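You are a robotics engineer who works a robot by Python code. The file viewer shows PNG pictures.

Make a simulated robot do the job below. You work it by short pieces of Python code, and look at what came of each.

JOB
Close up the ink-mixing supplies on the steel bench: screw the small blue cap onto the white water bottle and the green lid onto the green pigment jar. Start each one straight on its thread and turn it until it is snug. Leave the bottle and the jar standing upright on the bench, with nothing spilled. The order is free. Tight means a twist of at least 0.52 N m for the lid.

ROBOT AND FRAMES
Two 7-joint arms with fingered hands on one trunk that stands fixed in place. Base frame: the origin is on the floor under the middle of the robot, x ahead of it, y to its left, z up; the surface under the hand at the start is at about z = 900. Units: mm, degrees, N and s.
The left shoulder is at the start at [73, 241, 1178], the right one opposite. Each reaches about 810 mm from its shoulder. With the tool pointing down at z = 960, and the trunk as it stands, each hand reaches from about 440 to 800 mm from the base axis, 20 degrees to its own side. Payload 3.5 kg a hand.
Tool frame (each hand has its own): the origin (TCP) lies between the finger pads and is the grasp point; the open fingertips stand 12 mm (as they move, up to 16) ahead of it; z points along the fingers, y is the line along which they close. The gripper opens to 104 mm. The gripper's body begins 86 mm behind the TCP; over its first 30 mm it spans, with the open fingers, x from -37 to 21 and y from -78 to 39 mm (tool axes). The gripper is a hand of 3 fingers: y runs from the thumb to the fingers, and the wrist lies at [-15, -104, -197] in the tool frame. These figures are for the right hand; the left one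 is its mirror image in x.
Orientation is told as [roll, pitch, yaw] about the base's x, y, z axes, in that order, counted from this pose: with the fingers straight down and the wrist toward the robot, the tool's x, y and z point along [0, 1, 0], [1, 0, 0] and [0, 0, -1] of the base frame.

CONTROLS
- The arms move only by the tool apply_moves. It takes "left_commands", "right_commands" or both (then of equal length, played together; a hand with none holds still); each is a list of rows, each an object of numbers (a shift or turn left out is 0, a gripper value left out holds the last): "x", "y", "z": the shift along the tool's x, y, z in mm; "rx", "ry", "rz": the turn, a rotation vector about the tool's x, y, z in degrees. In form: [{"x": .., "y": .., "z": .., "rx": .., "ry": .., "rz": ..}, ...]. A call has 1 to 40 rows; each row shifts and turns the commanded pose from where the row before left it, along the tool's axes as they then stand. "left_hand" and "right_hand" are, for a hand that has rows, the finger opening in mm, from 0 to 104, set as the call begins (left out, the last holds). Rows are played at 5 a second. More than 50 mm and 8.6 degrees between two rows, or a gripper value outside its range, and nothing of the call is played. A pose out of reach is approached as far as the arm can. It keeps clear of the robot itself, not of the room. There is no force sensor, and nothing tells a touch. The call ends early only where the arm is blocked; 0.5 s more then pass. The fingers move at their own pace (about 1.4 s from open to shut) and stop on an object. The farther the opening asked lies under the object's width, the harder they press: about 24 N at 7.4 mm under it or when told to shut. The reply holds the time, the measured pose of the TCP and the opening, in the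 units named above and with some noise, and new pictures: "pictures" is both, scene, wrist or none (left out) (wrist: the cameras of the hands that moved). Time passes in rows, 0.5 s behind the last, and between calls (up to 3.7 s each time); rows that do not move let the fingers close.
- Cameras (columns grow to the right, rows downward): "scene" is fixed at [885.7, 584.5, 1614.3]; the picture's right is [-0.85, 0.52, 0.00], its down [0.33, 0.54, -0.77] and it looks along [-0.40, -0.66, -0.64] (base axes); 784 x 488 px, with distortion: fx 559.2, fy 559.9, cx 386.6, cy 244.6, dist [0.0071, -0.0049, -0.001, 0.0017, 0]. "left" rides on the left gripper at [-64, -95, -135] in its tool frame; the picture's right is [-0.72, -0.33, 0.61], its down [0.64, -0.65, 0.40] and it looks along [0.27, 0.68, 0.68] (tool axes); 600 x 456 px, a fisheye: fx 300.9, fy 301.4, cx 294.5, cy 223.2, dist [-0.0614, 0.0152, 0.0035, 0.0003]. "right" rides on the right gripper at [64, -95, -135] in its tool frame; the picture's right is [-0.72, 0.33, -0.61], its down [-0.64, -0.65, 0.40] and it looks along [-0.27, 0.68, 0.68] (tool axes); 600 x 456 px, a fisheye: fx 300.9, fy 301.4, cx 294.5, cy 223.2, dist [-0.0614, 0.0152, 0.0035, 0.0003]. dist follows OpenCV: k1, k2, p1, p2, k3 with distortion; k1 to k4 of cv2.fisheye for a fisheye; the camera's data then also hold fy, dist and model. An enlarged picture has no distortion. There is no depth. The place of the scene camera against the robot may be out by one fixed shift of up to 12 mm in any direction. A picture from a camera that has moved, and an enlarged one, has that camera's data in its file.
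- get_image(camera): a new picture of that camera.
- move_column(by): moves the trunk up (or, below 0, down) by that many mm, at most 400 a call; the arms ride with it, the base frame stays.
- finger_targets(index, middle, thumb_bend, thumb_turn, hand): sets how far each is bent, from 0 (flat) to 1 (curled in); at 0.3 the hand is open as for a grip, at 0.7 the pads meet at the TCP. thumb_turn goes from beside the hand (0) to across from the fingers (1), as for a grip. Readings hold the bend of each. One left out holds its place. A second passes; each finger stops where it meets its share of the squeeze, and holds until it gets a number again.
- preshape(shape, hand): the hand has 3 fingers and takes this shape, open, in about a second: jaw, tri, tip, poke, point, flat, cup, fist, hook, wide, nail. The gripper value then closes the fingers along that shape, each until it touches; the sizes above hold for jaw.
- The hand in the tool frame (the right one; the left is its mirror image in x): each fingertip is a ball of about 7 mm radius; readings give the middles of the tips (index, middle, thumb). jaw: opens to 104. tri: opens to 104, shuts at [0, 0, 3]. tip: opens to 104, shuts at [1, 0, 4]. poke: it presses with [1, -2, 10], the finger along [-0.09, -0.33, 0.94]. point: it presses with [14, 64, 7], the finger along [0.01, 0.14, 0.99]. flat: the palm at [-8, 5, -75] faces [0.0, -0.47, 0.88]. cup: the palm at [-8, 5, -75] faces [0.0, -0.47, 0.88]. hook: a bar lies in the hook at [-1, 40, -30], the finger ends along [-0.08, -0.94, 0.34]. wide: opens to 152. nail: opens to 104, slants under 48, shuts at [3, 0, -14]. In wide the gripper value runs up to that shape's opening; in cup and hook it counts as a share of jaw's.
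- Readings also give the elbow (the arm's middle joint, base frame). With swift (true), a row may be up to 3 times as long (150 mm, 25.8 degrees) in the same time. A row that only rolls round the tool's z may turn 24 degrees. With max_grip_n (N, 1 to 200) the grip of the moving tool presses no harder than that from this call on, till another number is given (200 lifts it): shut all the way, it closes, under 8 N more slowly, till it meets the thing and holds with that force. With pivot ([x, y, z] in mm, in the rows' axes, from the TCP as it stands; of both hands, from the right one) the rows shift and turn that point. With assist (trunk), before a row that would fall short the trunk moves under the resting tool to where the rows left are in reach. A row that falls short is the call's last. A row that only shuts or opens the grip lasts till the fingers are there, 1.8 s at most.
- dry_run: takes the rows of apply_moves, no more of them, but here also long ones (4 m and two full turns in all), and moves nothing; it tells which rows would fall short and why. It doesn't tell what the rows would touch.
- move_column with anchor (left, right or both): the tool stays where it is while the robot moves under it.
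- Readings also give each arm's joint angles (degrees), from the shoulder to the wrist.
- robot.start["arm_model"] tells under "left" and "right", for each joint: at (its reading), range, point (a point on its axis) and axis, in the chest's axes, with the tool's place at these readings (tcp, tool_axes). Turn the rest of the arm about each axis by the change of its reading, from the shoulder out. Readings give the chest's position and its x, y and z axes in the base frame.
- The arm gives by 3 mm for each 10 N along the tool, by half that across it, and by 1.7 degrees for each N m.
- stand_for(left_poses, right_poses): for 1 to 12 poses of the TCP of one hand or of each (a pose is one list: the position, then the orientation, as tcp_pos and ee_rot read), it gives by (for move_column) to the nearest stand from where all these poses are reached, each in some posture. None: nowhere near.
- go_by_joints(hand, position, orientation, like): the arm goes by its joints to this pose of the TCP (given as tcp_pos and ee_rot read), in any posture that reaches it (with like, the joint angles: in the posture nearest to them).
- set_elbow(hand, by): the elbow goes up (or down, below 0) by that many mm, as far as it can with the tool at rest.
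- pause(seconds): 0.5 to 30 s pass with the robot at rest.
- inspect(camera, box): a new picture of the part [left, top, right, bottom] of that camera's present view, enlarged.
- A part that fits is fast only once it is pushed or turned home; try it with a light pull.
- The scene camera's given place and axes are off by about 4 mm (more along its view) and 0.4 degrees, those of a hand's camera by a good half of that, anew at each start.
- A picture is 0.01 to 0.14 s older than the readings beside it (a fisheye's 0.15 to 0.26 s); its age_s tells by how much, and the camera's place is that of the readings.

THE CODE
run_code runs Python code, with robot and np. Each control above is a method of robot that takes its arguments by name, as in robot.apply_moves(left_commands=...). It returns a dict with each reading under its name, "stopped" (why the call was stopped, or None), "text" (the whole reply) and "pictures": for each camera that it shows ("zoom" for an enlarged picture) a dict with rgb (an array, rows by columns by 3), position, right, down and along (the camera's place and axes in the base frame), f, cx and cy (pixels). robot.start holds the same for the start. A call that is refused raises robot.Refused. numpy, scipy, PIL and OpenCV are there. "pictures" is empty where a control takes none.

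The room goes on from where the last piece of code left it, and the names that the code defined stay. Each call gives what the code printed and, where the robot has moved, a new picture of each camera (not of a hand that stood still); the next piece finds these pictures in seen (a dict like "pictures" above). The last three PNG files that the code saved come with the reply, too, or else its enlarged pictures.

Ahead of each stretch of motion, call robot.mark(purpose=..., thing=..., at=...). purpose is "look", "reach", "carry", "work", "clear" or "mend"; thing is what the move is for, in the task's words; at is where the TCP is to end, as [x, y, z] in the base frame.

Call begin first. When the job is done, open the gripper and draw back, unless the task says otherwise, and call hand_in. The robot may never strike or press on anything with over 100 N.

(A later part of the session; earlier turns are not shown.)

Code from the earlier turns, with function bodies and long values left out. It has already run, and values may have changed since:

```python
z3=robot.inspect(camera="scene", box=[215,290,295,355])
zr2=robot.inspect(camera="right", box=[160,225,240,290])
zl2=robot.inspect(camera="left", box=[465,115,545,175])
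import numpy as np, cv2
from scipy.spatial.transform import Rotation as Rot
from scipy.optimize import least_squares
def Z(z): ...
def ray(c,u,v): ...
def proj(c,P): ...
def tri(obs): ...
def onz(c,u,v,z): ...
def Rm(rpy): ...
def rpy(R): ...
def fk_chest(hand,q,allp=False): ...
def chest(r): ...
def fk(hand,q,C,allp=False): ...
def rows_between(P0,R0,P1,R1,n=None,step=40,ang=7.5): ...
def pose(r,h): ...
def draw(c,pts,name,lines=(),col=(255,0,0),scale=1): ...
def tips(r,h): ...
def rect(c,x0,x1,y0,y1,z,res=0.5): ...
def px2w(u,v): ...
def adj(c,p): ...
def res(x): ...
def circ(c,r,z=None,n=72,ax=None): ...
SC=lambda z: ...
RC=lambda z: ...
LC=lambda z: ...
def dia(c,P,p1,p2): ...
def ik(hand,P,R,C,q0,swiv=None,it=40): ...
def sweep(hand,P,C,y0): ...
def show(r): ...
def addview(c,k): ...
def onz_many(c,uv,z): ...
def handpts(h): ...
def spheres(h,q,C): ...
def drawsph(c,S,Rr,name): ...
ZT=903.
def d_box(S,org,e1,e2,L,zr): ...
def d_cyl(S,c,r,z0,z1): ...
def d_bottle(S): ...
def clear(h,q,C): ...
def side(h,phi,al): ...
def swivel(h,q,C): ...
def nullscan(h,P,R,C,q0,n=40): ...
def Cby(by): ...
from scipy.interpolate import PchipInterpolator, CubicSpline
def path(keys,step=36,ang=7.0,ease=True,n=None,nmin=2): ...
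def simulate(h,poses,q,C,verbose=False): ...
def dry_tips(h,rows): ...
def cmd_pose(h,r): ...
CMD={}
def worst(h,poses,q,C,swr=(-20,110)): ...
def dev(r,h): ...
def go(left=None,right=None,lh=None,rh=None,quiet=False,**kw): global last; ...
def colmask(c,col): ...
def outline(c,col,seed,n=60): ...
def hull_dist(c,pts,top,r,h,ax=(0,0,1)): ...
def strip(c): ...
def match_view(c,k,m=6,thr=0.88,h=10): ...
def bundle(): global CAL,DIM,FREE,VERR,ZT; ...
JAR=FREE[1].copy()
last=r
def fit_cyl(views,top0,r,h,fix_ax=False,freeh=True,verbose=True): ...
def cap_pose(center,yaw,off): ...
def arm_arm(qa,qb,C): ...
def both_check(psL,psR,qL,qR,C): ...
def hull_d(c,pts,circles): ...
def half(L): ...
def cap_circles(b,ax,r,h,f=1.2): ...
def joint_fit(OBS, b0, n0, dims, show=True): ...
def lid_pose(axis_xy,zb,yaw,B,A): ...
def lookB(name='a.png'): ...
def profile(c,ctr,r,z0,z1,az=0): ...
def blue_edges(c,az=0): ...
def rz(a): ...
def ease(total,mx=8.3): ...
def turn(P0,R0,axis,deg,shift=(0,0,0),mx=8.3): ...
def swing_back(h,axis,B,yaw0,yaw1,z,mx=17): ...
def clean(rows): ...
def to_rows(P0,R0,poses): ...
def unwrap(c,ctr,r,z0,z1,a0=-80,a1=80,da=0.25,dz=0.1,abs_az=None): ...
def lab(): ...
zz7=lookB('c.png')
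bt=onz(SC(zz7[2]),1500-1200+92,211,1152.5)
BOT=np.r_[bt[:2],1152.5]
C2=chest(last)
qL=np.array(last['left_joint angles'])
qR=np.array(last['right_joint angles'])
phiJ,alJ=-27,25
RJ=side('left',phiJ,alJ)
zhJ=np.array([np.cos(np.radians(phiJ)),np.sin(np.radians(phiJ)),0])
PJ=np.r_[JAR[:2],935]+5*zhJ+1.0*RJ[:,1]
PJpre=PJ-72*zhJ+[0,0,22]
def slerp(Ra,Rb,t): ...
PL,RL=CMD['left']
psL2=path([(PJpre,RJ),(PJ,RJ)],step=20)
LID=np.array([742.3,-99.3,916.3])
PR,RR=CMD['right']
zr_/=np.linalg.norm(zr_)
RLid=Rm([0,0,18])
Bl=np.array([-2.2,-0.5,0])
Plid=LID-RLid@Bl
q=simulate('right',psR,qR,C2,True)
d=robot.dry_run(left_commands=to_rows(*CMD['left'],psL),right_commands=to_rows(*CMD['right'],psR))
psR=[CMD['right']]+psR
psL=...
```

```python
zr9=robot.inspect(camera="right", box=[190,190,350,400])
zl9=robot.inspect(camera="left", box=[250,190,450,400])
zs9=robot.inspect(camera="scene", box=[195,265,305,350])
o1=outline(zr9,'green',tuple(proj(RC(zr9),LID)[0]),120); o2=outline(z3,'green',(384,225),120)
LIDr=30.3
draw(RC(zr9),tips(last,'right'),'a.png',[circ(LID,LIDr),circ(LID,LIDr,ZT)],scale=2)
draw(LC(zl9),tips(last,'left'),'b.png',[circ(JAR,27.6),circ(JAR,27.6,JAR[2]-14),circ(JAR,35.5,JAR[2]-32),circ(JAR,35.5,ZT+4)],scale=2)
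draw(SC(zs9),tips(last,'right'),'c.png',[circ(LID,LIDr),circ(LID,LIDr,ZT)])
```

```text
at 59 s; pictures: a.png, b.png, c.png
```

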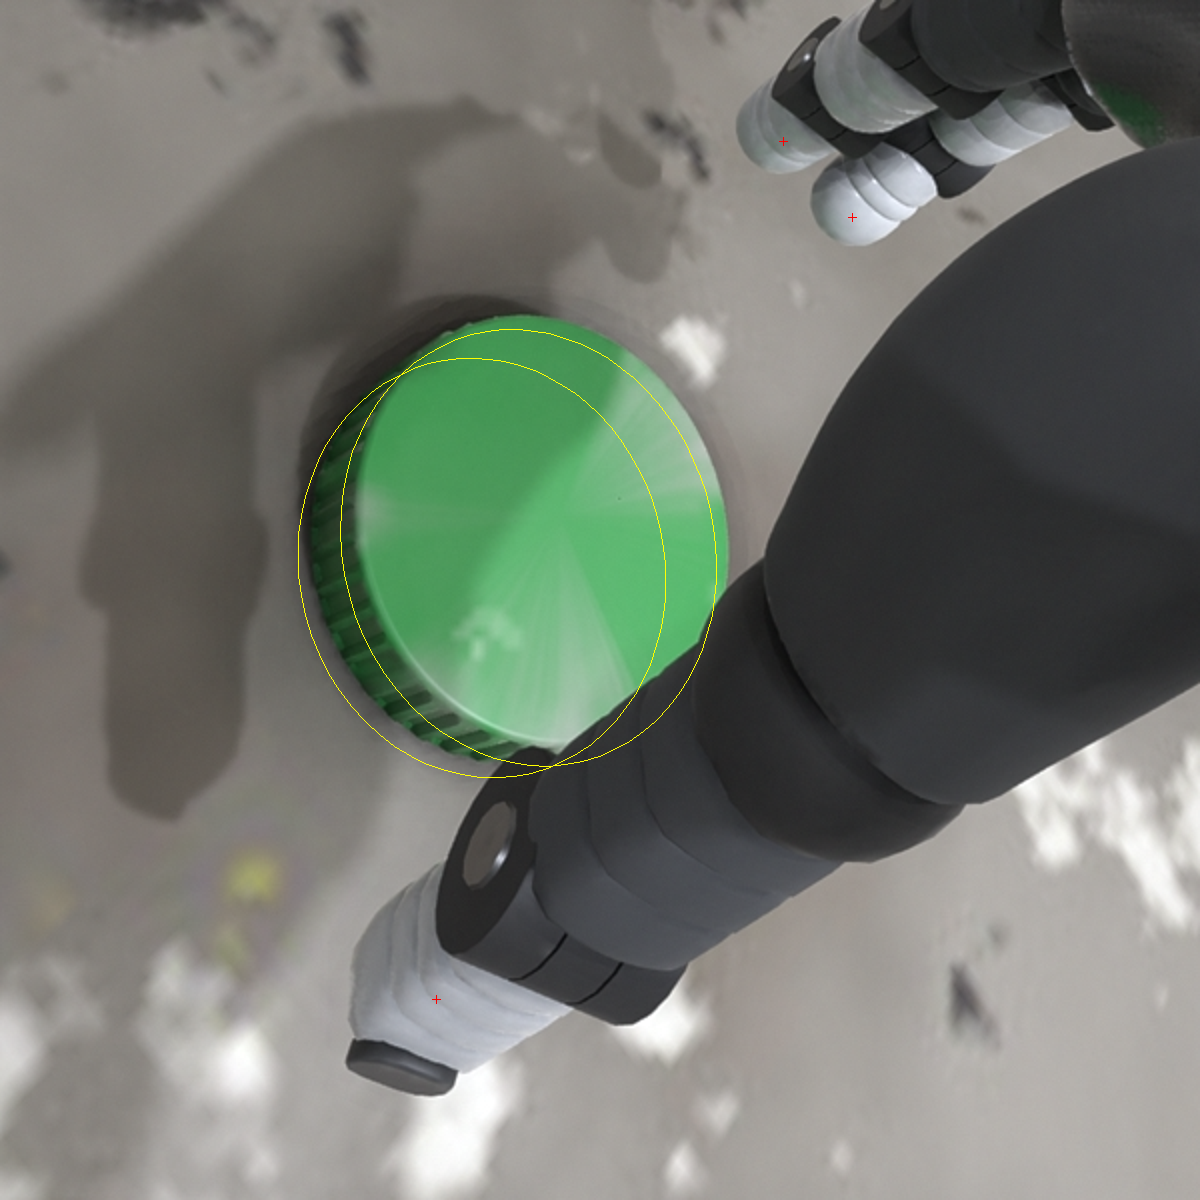

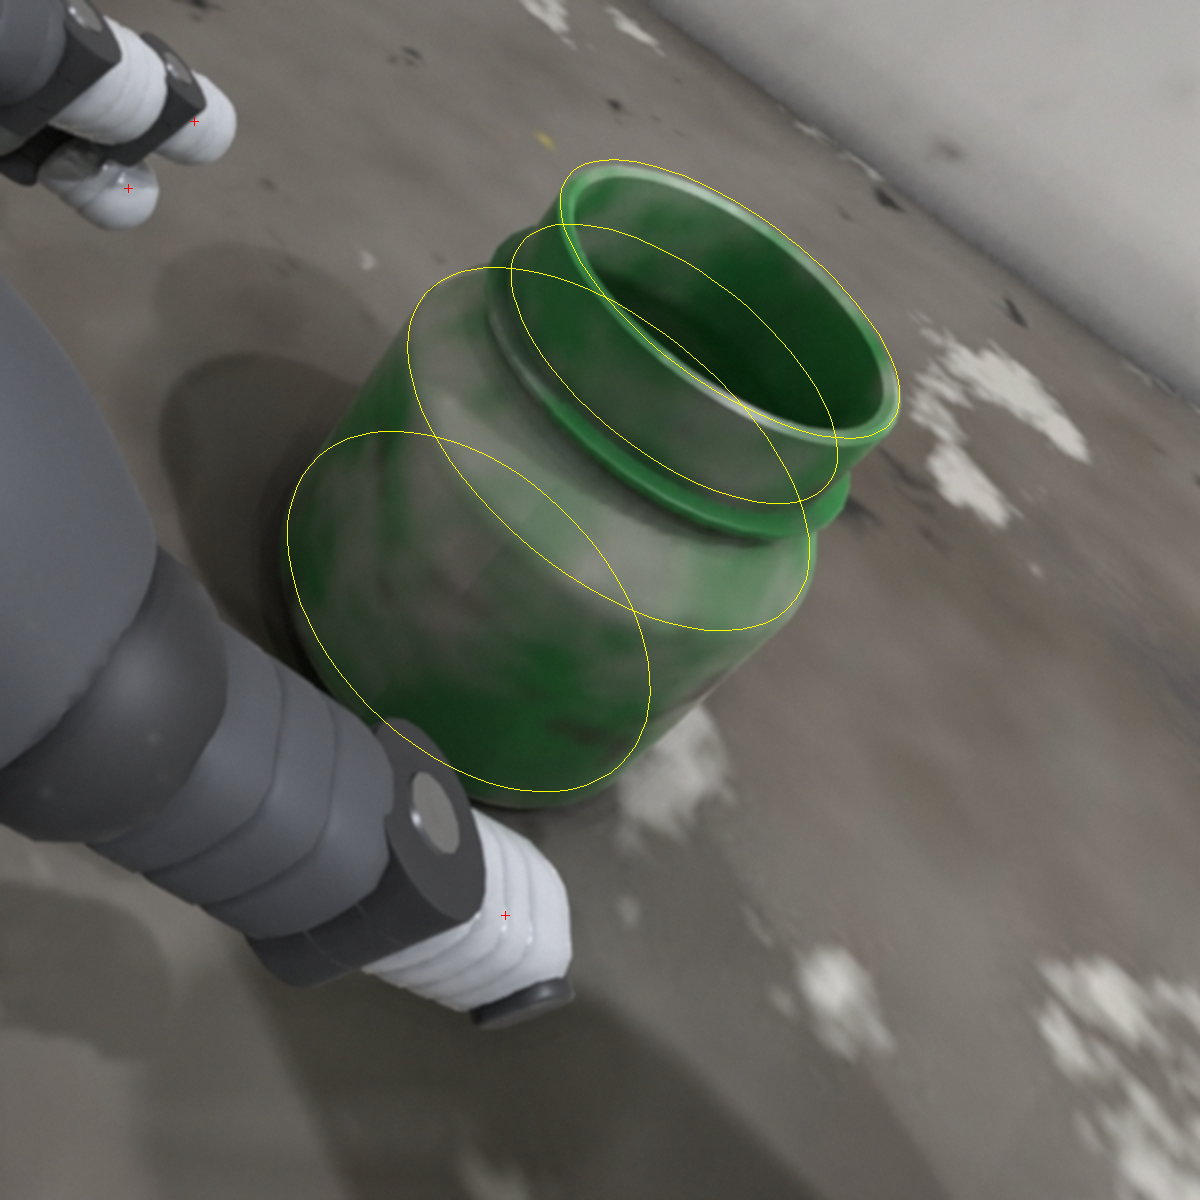

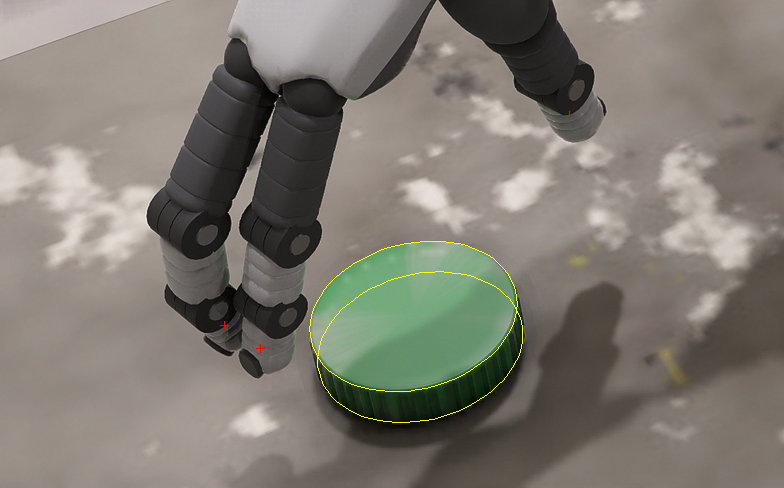

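```python
c=RC(zr9); c2=dict(c); c2['position']=c['position']-dev(last,'right')[0]
for cc in (c,c2): print(tri([(cc,543/2,532/2),(SC(zs9),413.5,315)]))
LID=np.array([743.2,-99.0,917.0]); Plid=LID-RLid@Bl; Plid[2]=915.0
psR=path([CMD['right'],(Plid+[-0.5,0,15],RLid),(Plid,RLid)],step=12,n=7)
psL=path([CMD['left'],(PJ,RJ)],step=20,n=7)
d=robot.dry_run(left_commands=to_rows(*CMD['left'],psL),right_commands=to_rows(*CMD['right'],psR)); print(d['text']); assert 'every row is in reach' in d['text']
robot.mark(purpose="reach",thing="green lid (right hand) and green pigment jar (left hand)",at=Plid.round().tolist())
r=go(left=psL,right=psR,rh=80,quiet=True); print(r['right_tcp_pos'],r['right_fingertips'],r['left_tcp_pos'])
zr10=robot.inspect(camera="right", box=[210,200,370,390])
zl10=robot.inspect(camera="left", box=[220,190,460,400])
zs10=robot.inspect(camera="scene", box=[200,275,310,360])
```

```text
(array([742.38, -99.06, 916.35]), [array([ 0.1, -0.1,  0.1]), array([-0.1,  0.1, -0.1])])
(array([741.88, -98.62, 915.86]), [array([ 0.5, -0.6,  0.5]), array([-0.5,  0.6, -0.5])])
every row is in reach
left fingertips at the last pose, as now bent (base frame): [[724.0, 279.0, 939.0], [720.0, 284.0, 923.0], [667.0, 177.0, 934.0]]
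right fingertips at the last pose, as now bent (base frame): [[797.0, -73.0, 913.0], [802.0, -89.0, 911.0], [687.0, -115.0, 913.0]]
left measured-commanded [-1.63 -0.86 -0.5 ] [-0.  -0.  -0.1] open 97.0
right measured-commanded [-0.7  -0.05  0.3 ] [ 0.03 -0.1  -0.1 ] open 82.0
[742.3, -96.8, 915.3] [[6.0, 47.1, 4.0], [-11.0, 47.5, 3.3], [-0.8, -48.2, 3.3]] [691.8, 230.5, 934.5]
at 63 s; pictures: scene, right, left, 345_zoom.png, 346_zoom.png, 347_zoom.png
```

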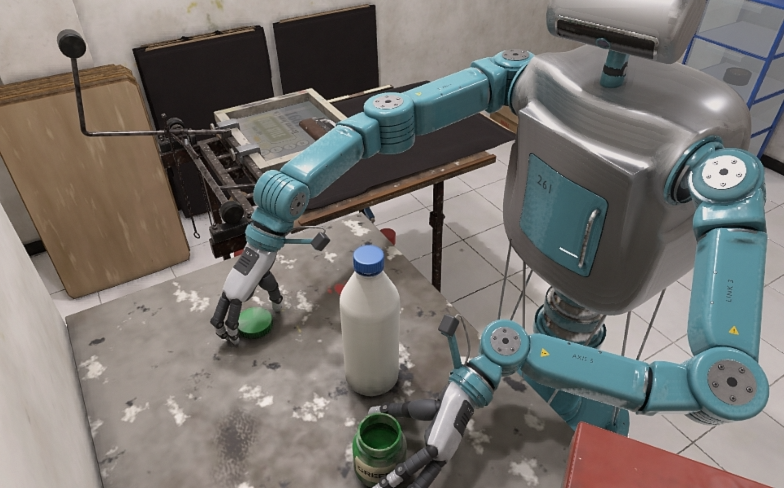

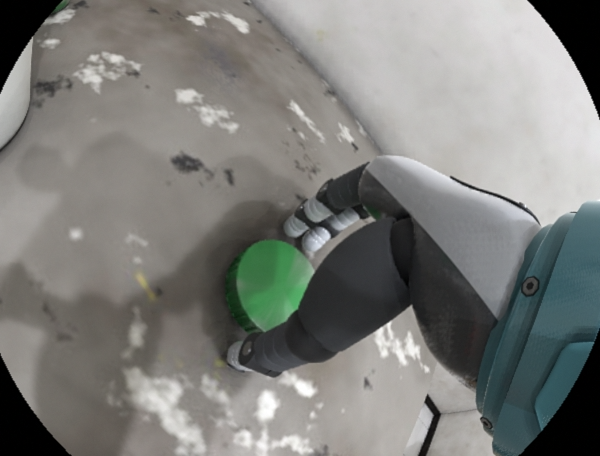

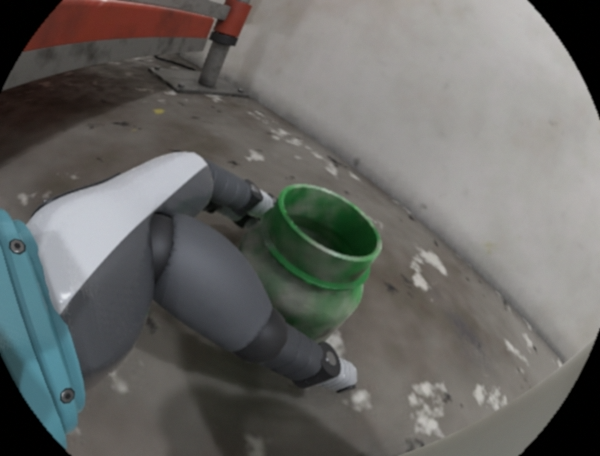

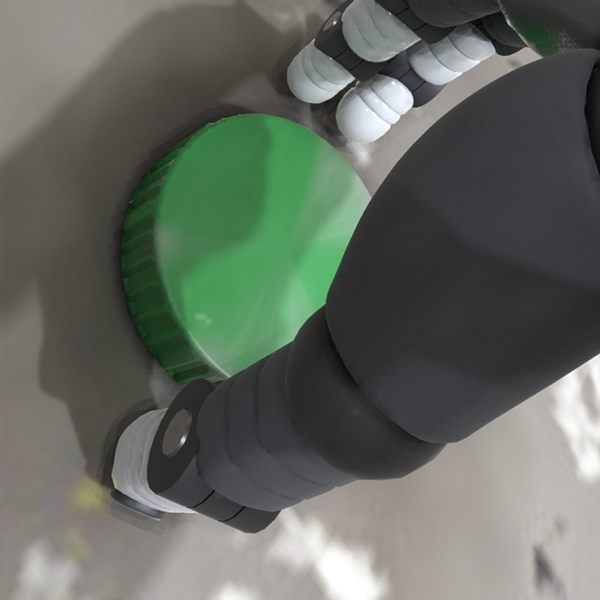

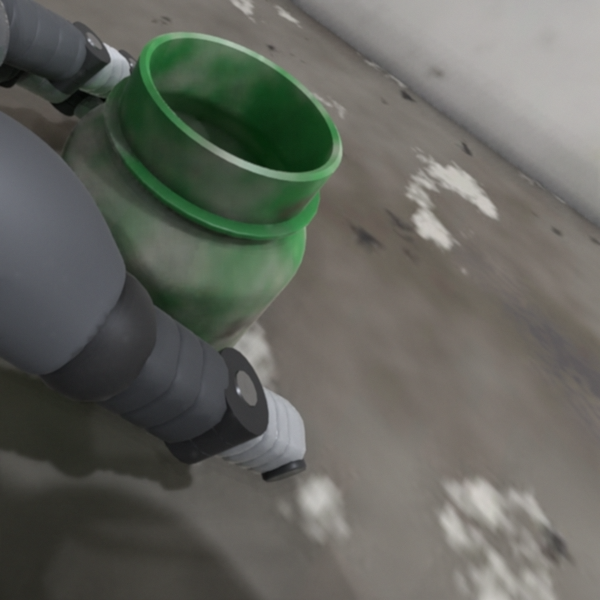

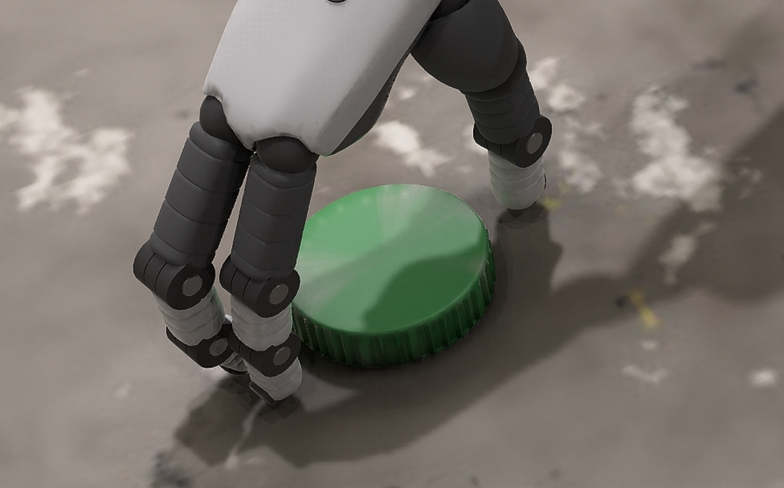

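```python
r=go(left=[CMD['left']]*3,right=[CMD['right']]*3,lh=0,rh=0)
zr10=robot.inspect(camera="right", box=[210,200,370,390])
zl10=robot.inspect(camera="left", box=[220,170,420,380])
zs10=robot.inspect(camera="scene", box=[330,385,470,488])
```

```text
t: 67.2
left_tcp_pos: [692.7, 231.4, 934.2]
left_ee_rot: [-65.1, 0.1, 63.2]
left_opening: 65.4
left_shape: jaw
left_bend: [0.41, 0.44, 0.5, 0.99]
left_fingertips: [[-5.6, 42.8, 6.0], [10.5, 42.1, 4.0], [-0.3, -35.9, 3.6]]
left_joint angles: [61.0, 40.9, -63.0, 98.5, -5.1, -65.5, 151.4]
left_elbow: [281.2, 418.1, 1003.4]
right_tcp_pos: [742.2, -96.6, 915.3]
right_ee_rot: [0.0, 0.0, 17.9]
right_opening: 50.5
right_shape: jaw
right_bend: [0.52, 0.51, 0.49, 1.0]
right_fingertips: [[6.0, 29.7, 4.6], [-10.9, 31.4, 3.9], [0.0, -37.3, 2.7]]
right_joint angles: [96.0, 5.1, -88.0, 31.1, 80.2, -50.7, 10.4]
right_elbow: [384.9, -239.5, 1127.3]
left joints allow a turn about the tool's z of: [90.0, -200.0]
right joints allow a turn about the tool's z of: [40.0, 0.0]
trunk travel left (down, up): [-245.0, 509.0]
chest position: [62.6, -1.1, 1150.7]
chest axes: [[0.9845, 0.0, -0.1756], [0.0, 1.0, 0.0], [0.1756, 0.0, 0.9845]]
left measured-commanded [-0.73  0.04 -0.8 ] [-0.13 -0.04  0.2 ] open 65.4
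right measured-commanded [-0.8   0.15  0.3 ] [ 0.   0.  -0.1] open 50.5
at 67 s; pictures: scene, right, left, 350_zoom.png, 351_zoom.png, 352_zoom.png
```

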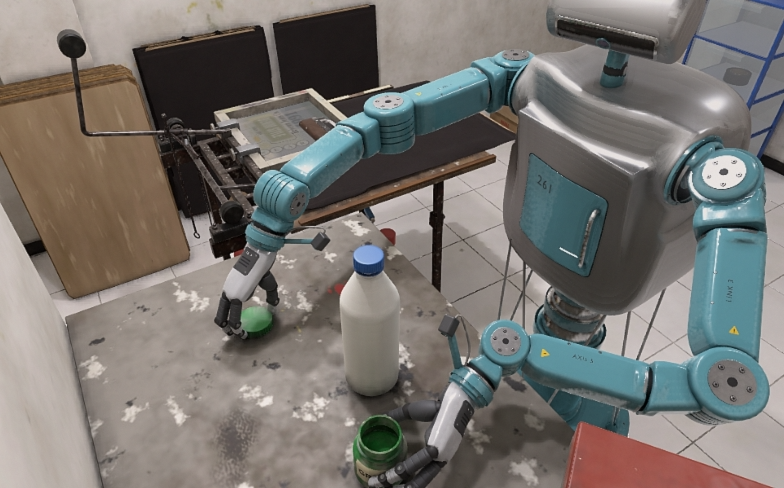

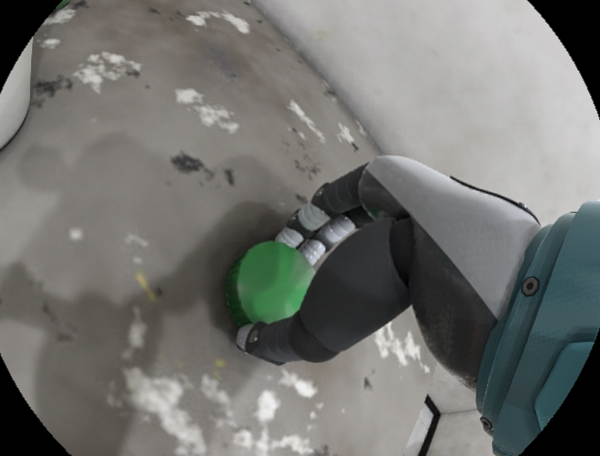

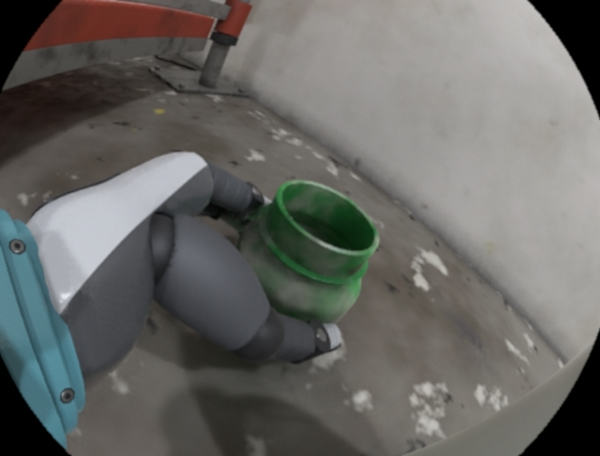

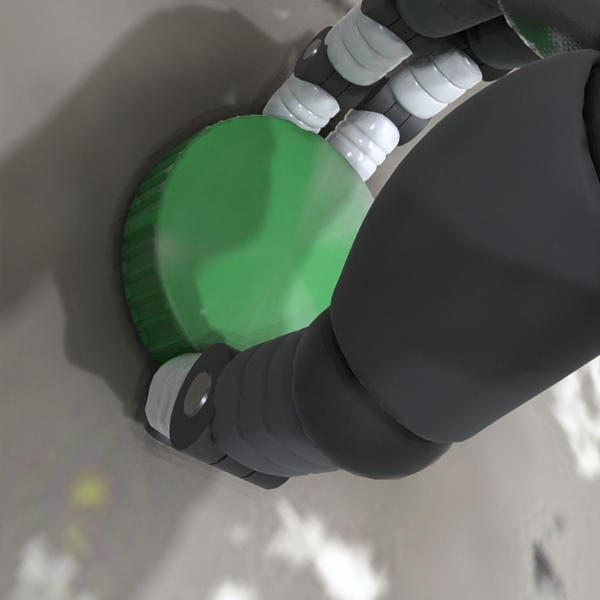

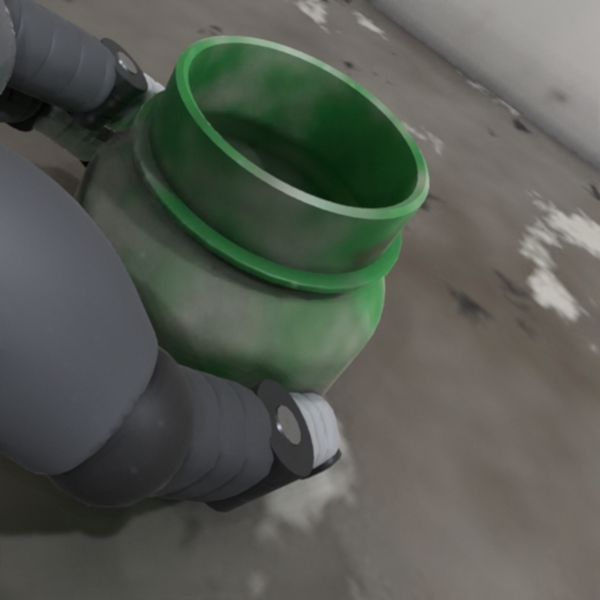

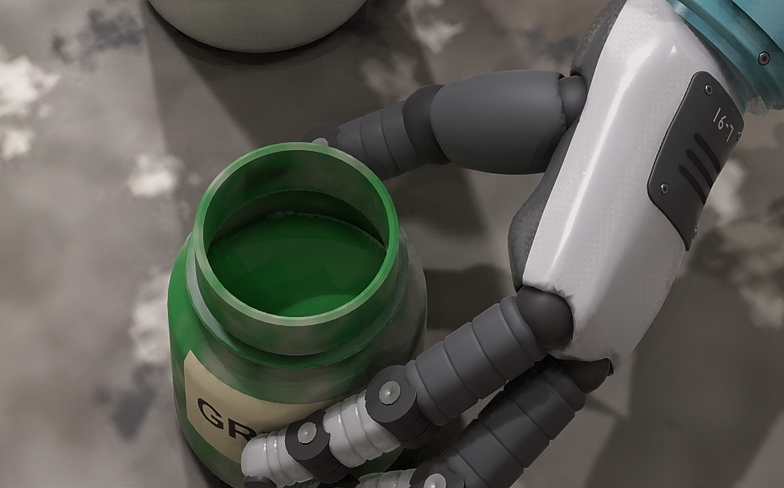

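```python
def fit_ring(views,c0,r0,tilt=True):
    def res(x):
        ax=[x[3],x[4],1]
        return np.concatenate([hull_d(c,o,[circ(x[:3],x[5],ax=ax,n=100)])/0.2 for c,o in views]+[[x[3]/(0.1 if tilt else 1e-4),x[4]/(0.1 if tilt else 1e-4),(x[5]-r0)/0.3]])
    s=least_squares(res,np.r_[c0,0,0,r0],loss='soft_l1',x_scale='jac'); x=s.x
    print('ring',x[:3],'tilt',np.degrees(x[3:5]),'r',round(x[5],2),'rms',round(float(np.sqrt(np.mean(s.fun**2))),2)); ax=np.array([x[3],x[4],1]); return x[:3],ax/np.linalg.norm(ax)
jm,jax=fit_ring([(LC(zl10),np.array([(176,72),(190,45),(225,36),(280,46),(335,73),(385,112),(418,152),(429,185),(416,209),(375,219),(320,210),(265,184),(215,143),(185,104)],float)),
                 (SC(zs10),np.array([(194,235),(205,193),(240,157),(295,142),(350,153),(388,188),(400,235),(388,280),(350,315),(295,327),(240,313),(205,277)],float))],JAR,27.6)
P,R=pose(last,'left'); jarT=R.T@(jm-P); print('mouth in left tool',jarT)
C2=chest(last); qL=np.array(last['left_joint angles']); qR=np.array(last['right_joint angles'])
def jar_pose(xy,phi,dz=0):
    Pc,Rc=JC; Rr=rz(phi-phiJ)@Rc; off=rz(phi-phiJ)@(jm-Pc)
    return np.r_[xy[0],xy[1],jm[2]+dz]-off,Rr
JC=CMD['left']
for J2 in ([585,-85],[565,-90],[550,-90]):
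    print(J2,sweep('right',np.r_[J2,995.],C2,20))
    for phi in (-40,-50):
        ql,e=ik('left',*jar_pose(J2,phi),C2,qL,it=100); qq,_=ik('right',np.r_[J2,985.],Rm([0,0,20]),C2,qR,it=100); out=[]
        for rng in (range(20,131,15),range(5,-116,-15)):
            q=qq.copy()
            for y in rng:
                q,e2=ik('right',np.r_[J2,985.],Rm([0,0,y]),C2,q,it=80); out.append((y,round(e2),round(arm_arm(ql,q,C2)),clear('right',q,C2)['bottle']))
        print('  phi',phi,round(e,1),np.round(ql),clear('left',ql,C2),sorted(out))
```

```text
ring [689.57 235.59 982.28] tilt [ 0.83 -0.69] r 27.99 rms 2.11
mouth in left tool [-41.64   2.25 -24.49]
[585, -85] [(125, [101, -1, -60, 17, 98, -109, -100]), (-105, [112, -18, -125, 24, 105, -115, 137])]
  phi -40 0.0 [ 62.   2. -76.  94. -18. -87. 151.] {'dryer': 163, 'table': 30, 'bottle': 61} [(-115, 8, 1, 17), (-100, 0, -3, 13), (-85, 0, -9, 28), (-70, 0, -9, 16), (-55, 0, -10, 24), (-40, 0, -5, 47), (-25, 0, 1, 75), (-10, 0, 0, 104), (5, 0, -3, 113), (20, 0, 5, 97), (35, 0, 12, 84), (50, 0, 8, 75), (65, 0, -2, 71), (80, 0, -3, 71), (95, 0, -12, 70), (110, 0, -13, 74), (125, 0, -9, 83)]
  phi -50 0.0 [ 62.   8. -76.  98. -13. -77. 147.] {'dryer': 140, 'table': 30, 'bottle': 61} [(-115, 8, -1, 17), (-100, 0, -5, 13), (-85, 0, -11, 28), (-70, 0, -9, 16), (-55, 0, -8, 24), (-40, 0, -1, 47), (-25, 0, 4, 75), (-10, 0, -3, 104), (5, 0, 1, 113), (20, 0, 10, 97), (35, 0, 12, 84), (50, 0, 0, 75), (65, 0, -3, 71), (80, 0, -10, 71), (95, 0, -10, 70), (110, 0, -10, 74), (125, 0, -11, 83)]
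[565, -90] [(140, [102, -2, -74, 17, 110, -114, -112]), (-115, [116, -15, -131, 32, 119, -115, 149])]
  phi -40 0.0 [ 60.   1. -77.  97. -19. -91. 151.] {'dryer': 169, 'table': 30, 'bottle': 73} [(-115, 0, 1, 19), (-100, 0, -3, 26), (-85, 0, -9, 30), (-70, 0, -9, 25), (-55, 0, -10, 39), (-40, 0, -5, 64), (-25, 0, 1, 93), (-10, 0, 0, 122), (5, 0, -3, 116), (20, 0, 5, 102), (35, 0, 12, 90), (50, 0, 8, 83), (65, 0, -2, 80), (80, 0, -3, 80), (95, 0, -12, 80), (110, 0, -13, 86), (125, 0, -9, 97)]
  phi -50 0.0 [ 61.   8. -77. 102. -15. -80. 147.] {'dryer': 145, 'table': 30, 'bottle': 70} [(-115, 0, -3, 19), (-100, 0, -5, 26), (-85, 0, -11, 30), (-70, 0, -9, 25), (-55, 0, -8, 39), (-40, 0, -1, 64), (-25, 0, 4, 93), (-10, 0, -3, 122), (5, 0, 1, 116), (20, 0, 10, 102), (35, 0, 12, 90), (50, 0, 0, 83), (65, 0, -3, 80), (80, 0, -10, 80), (95, 0, -10, 80), (110, 0, -10, 86), (125, 0, -11, 97)]
[550, -90] [(155, [110, -7, -135, 15, 164, -115, -132]), (-125, [118, -16, -140, 33, 133, -115, 158])]
  phi -40 0.0 [ 59.   1. -78.  99. -20. -93. 150.] {'dryer': 171, 'table': 30, 'bottle': 80} [(-115, 0, 1, 24), (-100, 0, -3, 34), (-85, 0, -9, 31), (-70, 0, -9, 32), (-55, 0, -10, 50), (-40, 0, -5, 75), (-25, 0, 1, 104), (-10, 0, 0, 132), (5, 0, -3, 117), (20, 0, 5, 103), (35, 0, 12, 92), (50, 0, 8, 86), (65, 0, -2, 85), (80, 0, -3, 84), (95, 0, -12, 86), (110, 0, -13, 93), (125, 0, -9, 105)]
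  phi -50 0.0 [ 60.   8. -78. 104. -16. -83. 147.] {'dryer': 148, 'table': 30, 'bottle': 76} [(-115, 0, -3, 24), (-100, 0, -5, 34), (-85, 0, -11, 31), (-70, 0, -9, 32), (-55, 0, -8, 50), (-40, 0, -1, 75), (-25, 0, 4, 104), (-10, 0, -3, 132), (5, 0, 1, 117), (20, 0, 10, 103), (35, 0, 12, 92), (50, 0, 0, 86), (65, 0, -3, 85), (80, 0, -10, 84), (95, 0, -10, 86), (110, 0, -10, 93), (125, 0, -11, 105)]
at 67 s; pictures: none, as the robot has not moved
```

```python
P,R=pose(last,'left')
pip,rs=tri([(SC(zs10),392,392),(LC(zl10),124,64)]); print('index PIP top face',pip,rs,'tool',R.T@(pip-P),'radius',np.linalg.norm(pip[:2]-jm[:2]))
# thumb joint face and index DIP face: on the plane tool x = const
def on_tool_x(c,u,v,x0):
    o,d=ray(c,u,v); n=R[:,0]; return o+d*((P+n*x0-o)@n)/(d@n)
for nm,c,u,v,x0 in (('dip',SC(zs10),307,432,-15),('knuckle',SC(zs10),545,312,-15),('thumb ip',LC(zl10),288,424,-9),('thumb mcp',SC(zs10),425,120,0),('thumb mid',SC(zs10),490,122,0),('palm edge',SC(zs10),525,280,-18)):
    p=on_tool_x(c,u,v,x0); print(nm,p,'tool',R.T@(p-P),'radius',round(np.linalg.norm(p[:2]-jm[:2]),1))
S,Rr=spheres('left',qL,C2); drawsph(SC(zs10),S[:18],Rr[:18],'a.png')
```

```text
index PIP top face [686.55 279.54 964.27] [array([-0.5,  0.5, -0.1]), array([ 0.5, -0.5,  0.1])] tool [-15.89  40.14 -37.36] radius 44.05152589308342
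dip [708.61 271.35 952.43] tool [-15.    42.8  -11.17] radius 40.5
knuckle [646.12 289.18 982.07] tool [-15.    30.49 -81.52] radius 69.0
thumb ip [659.68 199.22 951.14] tool [ -9.   -43.64 -20.68] radius 47.1
thumb mcp [630.83 208.71 955.17] tool [  0.   -48.19 -49.61] radius 64.6
thumb mid [618.39 223.58 963.42] tool [ -0.   -40.53 -69.24] radius 72.2
palm edge [645.89 279.47 983.46] tool [-18.    21.71 -78.32] radius 61.9
at 67 s; pictures: a.png
```

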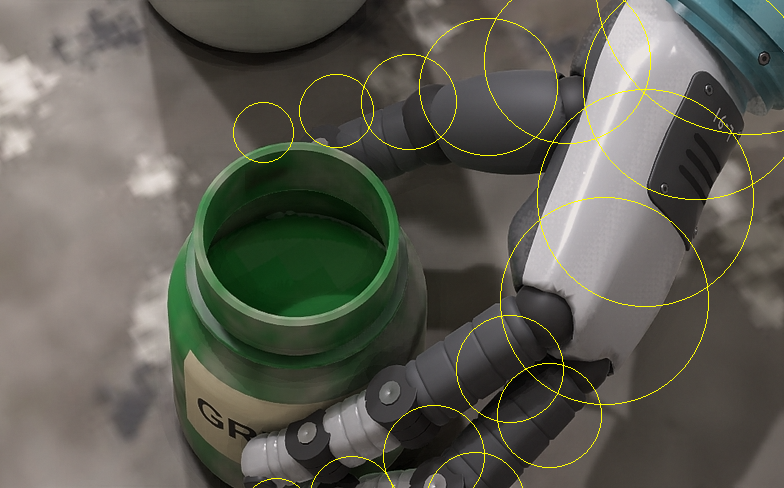

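```python
J2=np.array([555.,-95.]); phi2=-40
way=[([687,236],-27,10),([625,232],-28,16),([540,195],-31,16),([502,110],-35,16),([510,10],-38,16),([548,-82],-40,13),(J2,phi2,4),(J2,phi2,-0.8)]
keysL=[CMD['left']]+[jar_pose(*w) for w in way]
def timed(keys,n,ramp=4,step=30,ang=7.):
    """like path, with a gentler start and stop"""
    P=np.array([k[0] for k in keys],float); Rs=Rot.from_matrix(np.array([k[1] for k in keys]))
    d=[max(np.linalg.norm(P[i+1]-P[i])/step,np.degrees((Rs[i].inv()*Rs[i+1]).magnitude())/ang,1e-3) for i in range(len(P)-1)]
    from scipy.spatial.transform import Slerp
    s=np.r_[0,np.cumsum(d)]; fp=PchipInterpolator(s,P); fr=Slerp(s,Rs)
    w=np.minimum(1,np.minimum(np.arange(1,n+1),np.arange(n,0,-1))/(ramp+1.))**1.3
    u=np.minimum(np.cumsum(w)/w.sum()*s[-1],s[-1]); return [(fp(t),fr(t).as_matrix()) for t in u]
psL=timed(keysL,28,ramp=5)
q=simulate('left',psL,qL,C2)
PJc,RJc=JC; jT=RJc.T@(jm-PJc)
print([ (np.round(p+Rr@jT).astype(int).tolist(), round(np.linalg.norm((p+Rr@jT-BOT)[:2])-42-36)) for p,Rr in psL])
worst('left',psL[3::3],qL,C2)
lidB=np.array([-2.5,-3.0,12.5]); PR,RR=CMD['right']
hovR=lid_pose(J2,jm[2]+16,128,lidB,np.array([0,0,-1.]))
keysR=[CMD['right'],(PR+[-2,0,22],RR),([690,-105,1000],Rm([0,0,35])),([610,-112,1040],Rm([0,0,85])),(hovR[0]+[6,-3,14],Rm([0,0,122])),hovR]
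psR=timed(keysR,28,ramp=3)
simulate('right',psR,qR,C2); both_check(psL,psR,qL,qR,C2)
d=robot.dry_run(left_commands=to_rows(*CMD['left'],psL),right_commands=to_rows(*CMD['right'],psR)); print(d['text'])
for y0 in (128,136,144):
    sw=[lid_pose(J2,jm[2]-8,y,lidB,np.array([0,0,-1.])) for y in [y0]+list(range(120,-141,-20))]
    print(robot.dry_run(right_commands=to_rows(*CMD['right'],psR[3::4]+sw))['text'])
```

```text
left rows 28 max ik err 0.0 {'dryer': 58, 'table': 30, 'bottle': 24}
[([689, 236, 985], 75), ([688, 236, 991], 75), ([684, 236, 993], 73), ([674, 236, 996], 69), ([656, 235, 997], 62), ([630, 233, 998], 56), ([609, 229, 998], 53), ([586, 222, 998], 51), ([565, 213, 998], 49), ([547, 201, 998], 49), ([534, 189, 998], 48), ([522, 171, 998], 46), ([511, 151, 998], 44), ([504, 128, 998], 43), ([502, 107, 998], 42), ([503, 86, 998], 42), ([504, 64, 998], 45), ([506, 42, 998], 51), ([509, 20, 998], 60), ([512, 0, 998], 70), ([519, -21, 998], 80), ([528, -42, 998], 91), ([538, -62, 997], 103), ([545, -76, 996], 113), ([551, -88, 994], 121), ([555, -95, 988], 126), ([555, -95, 984], 127), ([555, -95, 981], 127)]
[678. 231. 948.] sw -15 94 {'dryer': 55, 'table': 25, 'bottle': 33}
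[612. 225. 951.] sw -19 92 {'dryer': 64, 'table': 46, 'bottle': 30}
[551. 197. 951.] sw -17 88 {'dryer': 65, 'table': 46, 'bottle': 59}
[515. 146. 951.] sw -15 85 {'dryer': 60, 'table': 46, 'bottle': 66}
[506.  81. 951.] sw -16 80 {'dryer': 64, 'table': 46, 'bottle': 31}
[512.  16. 951.] sw -14 78 {'dryer': 81, 'table': 46, 'bottle': 29}
[530. -47. 950.] sw -18 78 {'dryer': 104, 'table': 46, 'bottle': 55}
[554. -93. 946.] sw -10 79 {'dryer': 130, 'table': 42, 'bottle': 77}
[ 558. -100.  934.] sw -10 80 {'dryer': 137, 'table': 30, 'bottle': 82}
right rows 28 max ik err 0.0 {'dryer': 392, 'table': 27, 'bottle': 93}
arm-arm [217, 217, 220, 231, 245, 260, 265, 264, 262, 257, 249, 239, 226, 211, 194, 176, 158, 140, 124, 104, 84, 65, 45, 28, 18, 11, 8, 8]
every row is in reach
left fingertips at the last pose, as now bent (base frame): [[592.0, -73.0, 937.0], [585.0, -68.0, 923.0], [538.0, -130.0, 933.0]]
right fingertips at the last pose, as now bent (base frame): [[528.0, -74.0, 1007.0], [540.0, -63.0, 1007.0], [574.0, -123.0, 1008.0]]
right hand would fall short: row 22 (row 22: joint 3, 6 at its end (1 is at the shoulder); short by 3.0 mm and 6.0 degrees; no clear posture reaches the last pose from here; it does with the tool turned by [10.0, -11.0, 0.0] degrees about the base axes; with assist the robot looks for a place from which the rows are in reach)
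right fingertips at the last pose, as now bent (base frame): [[535.0, -123.0, 982.0], [523.0, -110.0, 982.0], [582.0, -75.0, 983.0]]
right hand would fall short: row 22 (row 22: joint 3, 6 at its end (1 is at the shoulder); short by 2.0 mm and 6.0 degrees; no clear posture reaches the last pose from here; it does with the tool turned by [10.0, -11.0, 0.0] degrees about the base axes; with assist the robot looks for a place from which the rows are in reach)
right fingertips at the last pose, as now bent (base frame): [[535.0, -123.0, 982.0], [523.0, -110.0, 982.0], [582.0, -75.0, 983.0]]
right hand would fall short: row 22 (row 22: joint 3, 6 at its end (1 is at the shoulder); short by 2.0 mm and 7.0 degrees; no clear posture reaches the last pose from here; it does with the tool turned by [10.0, -11.0, 0.0] degrees about the base axes; with assist the robot looks for a place from which the rows are in reach)
right fingertips at the last pose, as now bent (base frame): [[535.0, -123.0, 982.0], [523.0, -110.0, 982.0], [582.0, -75.0, 983.0]]
at 67 s; pictures: scene
```

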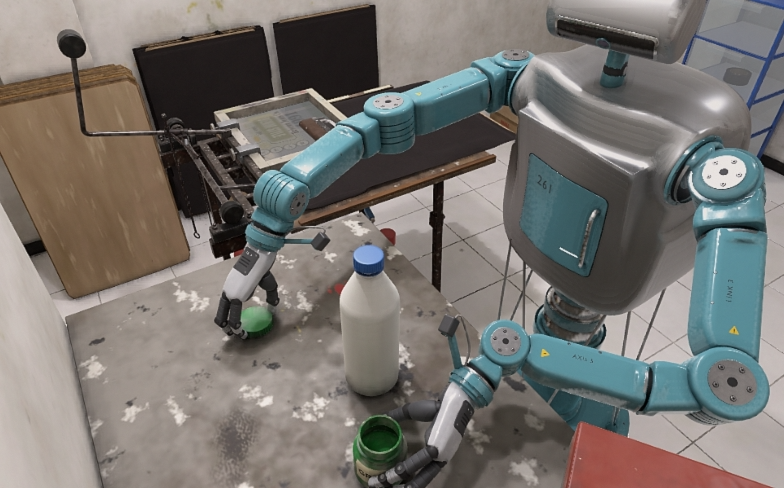

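```python
hovR=lid_pose(J2,jm[2]+16,136,lidB,np.array([0,0,-1.]))
keysR=[CMD['right'],(PR+[-2,0,22],RR),([690,-105,1000],Rm([0,0,37])),([610,-112,1040],Rm([0,0,90])),(hovR[0]+[6,-3,16],Rm([0,0,129])),hovR]
psR=timed(keysR,30,ramp=3); psL=psL[:28]+[psL[27]]*2
print([(round(np.linalg.norm((a[0]+a[1]@jT-b[0])[:2])),round(b[0][2]-13-(a[0]+a[1]@jT)[2])) for a,b in zip(psL,psR)][-10:])
d=robot.dry_run(left_commands=to_rows(*CMD['left'],psL),right_commands=to_rows(*CMD['right'],psR)); assert 'every row is in reach' in d['text'], d['text']
robot.mark(purpose="carry",thing="green pigment jar to the work spot and green lid above it",at=psR[-1][0].round().tolist())
r=go(left=psL,right=psR)
```

```text
[(115, 28), (88, 27), (60, 26), (38, 25), (21, 25), (8, 28), (2, 29), (2, 24), (3, 18), (4, 16)]
t: 73.7
left_tcp_pos: [559.1, -100.7, 935.4]
left_ee_rot: [-64.9, -0.1, 50.2]
left_opening: 65.4
left_shape: jaw
left_bend: [0.41, 0.44, 0.5, 1.0]
left_fingertips: [[-5.6, 42.8, 6.0], [10.5, 42.1, 4.0], [-0.6, -36.3, 3.0]]
left_joint angles: [54.4, -1.7, -72.8, 96.9, -25.1, -90.2, 145.0]
left_elbow: [301.8, 204.8, 940.2]
right_tcp_pos: [550.2, -95.4, 1009.8]
right_ee_rot: [-0.1, 0.1, 135.8]
right_opening: 48.7
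right_shape: jaw
right_bend: [0.52, 0.51, 0.52, 0.99]
right_fingertips: [[4.4, 30.3, 4.0], [-10.9, 31.4, 3.9], [0.7, -37.1, 3.5]]
right_joint angles: [100.0, 10.2, -71.3, 41.2, 113.3, -109.4, -95.6]
right_elbow: [384.7, -265.7, 1155.4]
left joints allow a turn about the tool's z of: [240.0, -60.0]
right joints allow a turn about the tool's z of: [260.0, -10.0]
trunk travel left (down, up): [-245.0, 509.0]
chest position: [62.5, -1.1, 1150.4]
chest axes: [[0.9845, 0.0, -0.1756], [0.0, 1.0, 0.0], [0.1756, 0.0, 0.9845]]
left measured-commanded [ 1.29 -0.71  1.2 ] [0.14 0.01 0.2 ] open 65.4
right measured-commanded [-0.91 -0.69 -0.98] [ 0.   -0.14 -0.2 ] open 48.7
at 74 s; pictures: scene, right, left
```

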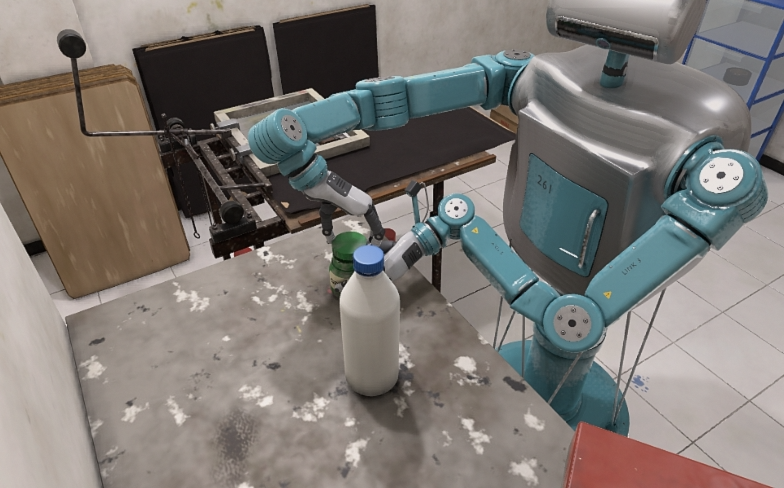

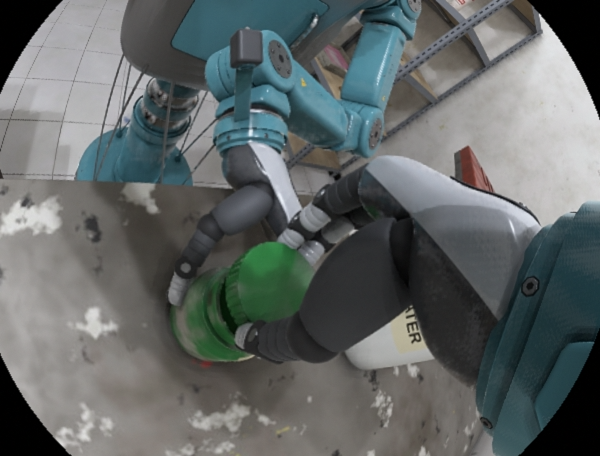

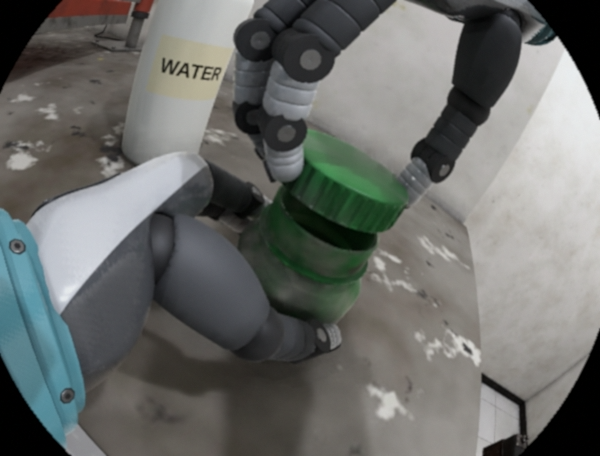

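```python
BL=[245,115,425,305]; BR=[170,225,330,375]; BS=[310,218,390,298]
zl11=robot.inspect(camera="left", box=BL); zr11=robot.inspect(camera="right", box=BR); zs11=robot.inspect(camera="scene", box=BS)
P,R=pose(last,'left'); jm2=P+R@jarT; P,R=pose(last,'right'); lb=P+R@lidB; print(jm2,lb)
L=[circ(jm2,27.8),circ(jm2,30.5,jm2[2]-16),circ(lb,30.4),circ(lb+[0,0,14],30.4)]
draw(LC(zl11),[],'a.png',[],scale=2); draw(RC(zr11),[],'b.png',[],scale=2); draw(SC(zs11),[],'c.png',[],scale=2)
```

```text
[557.02 -96.15 983.5 ] [554.12 -95.7  997.31]
at 74 s; pictures: a.png, b.png, c.png
```

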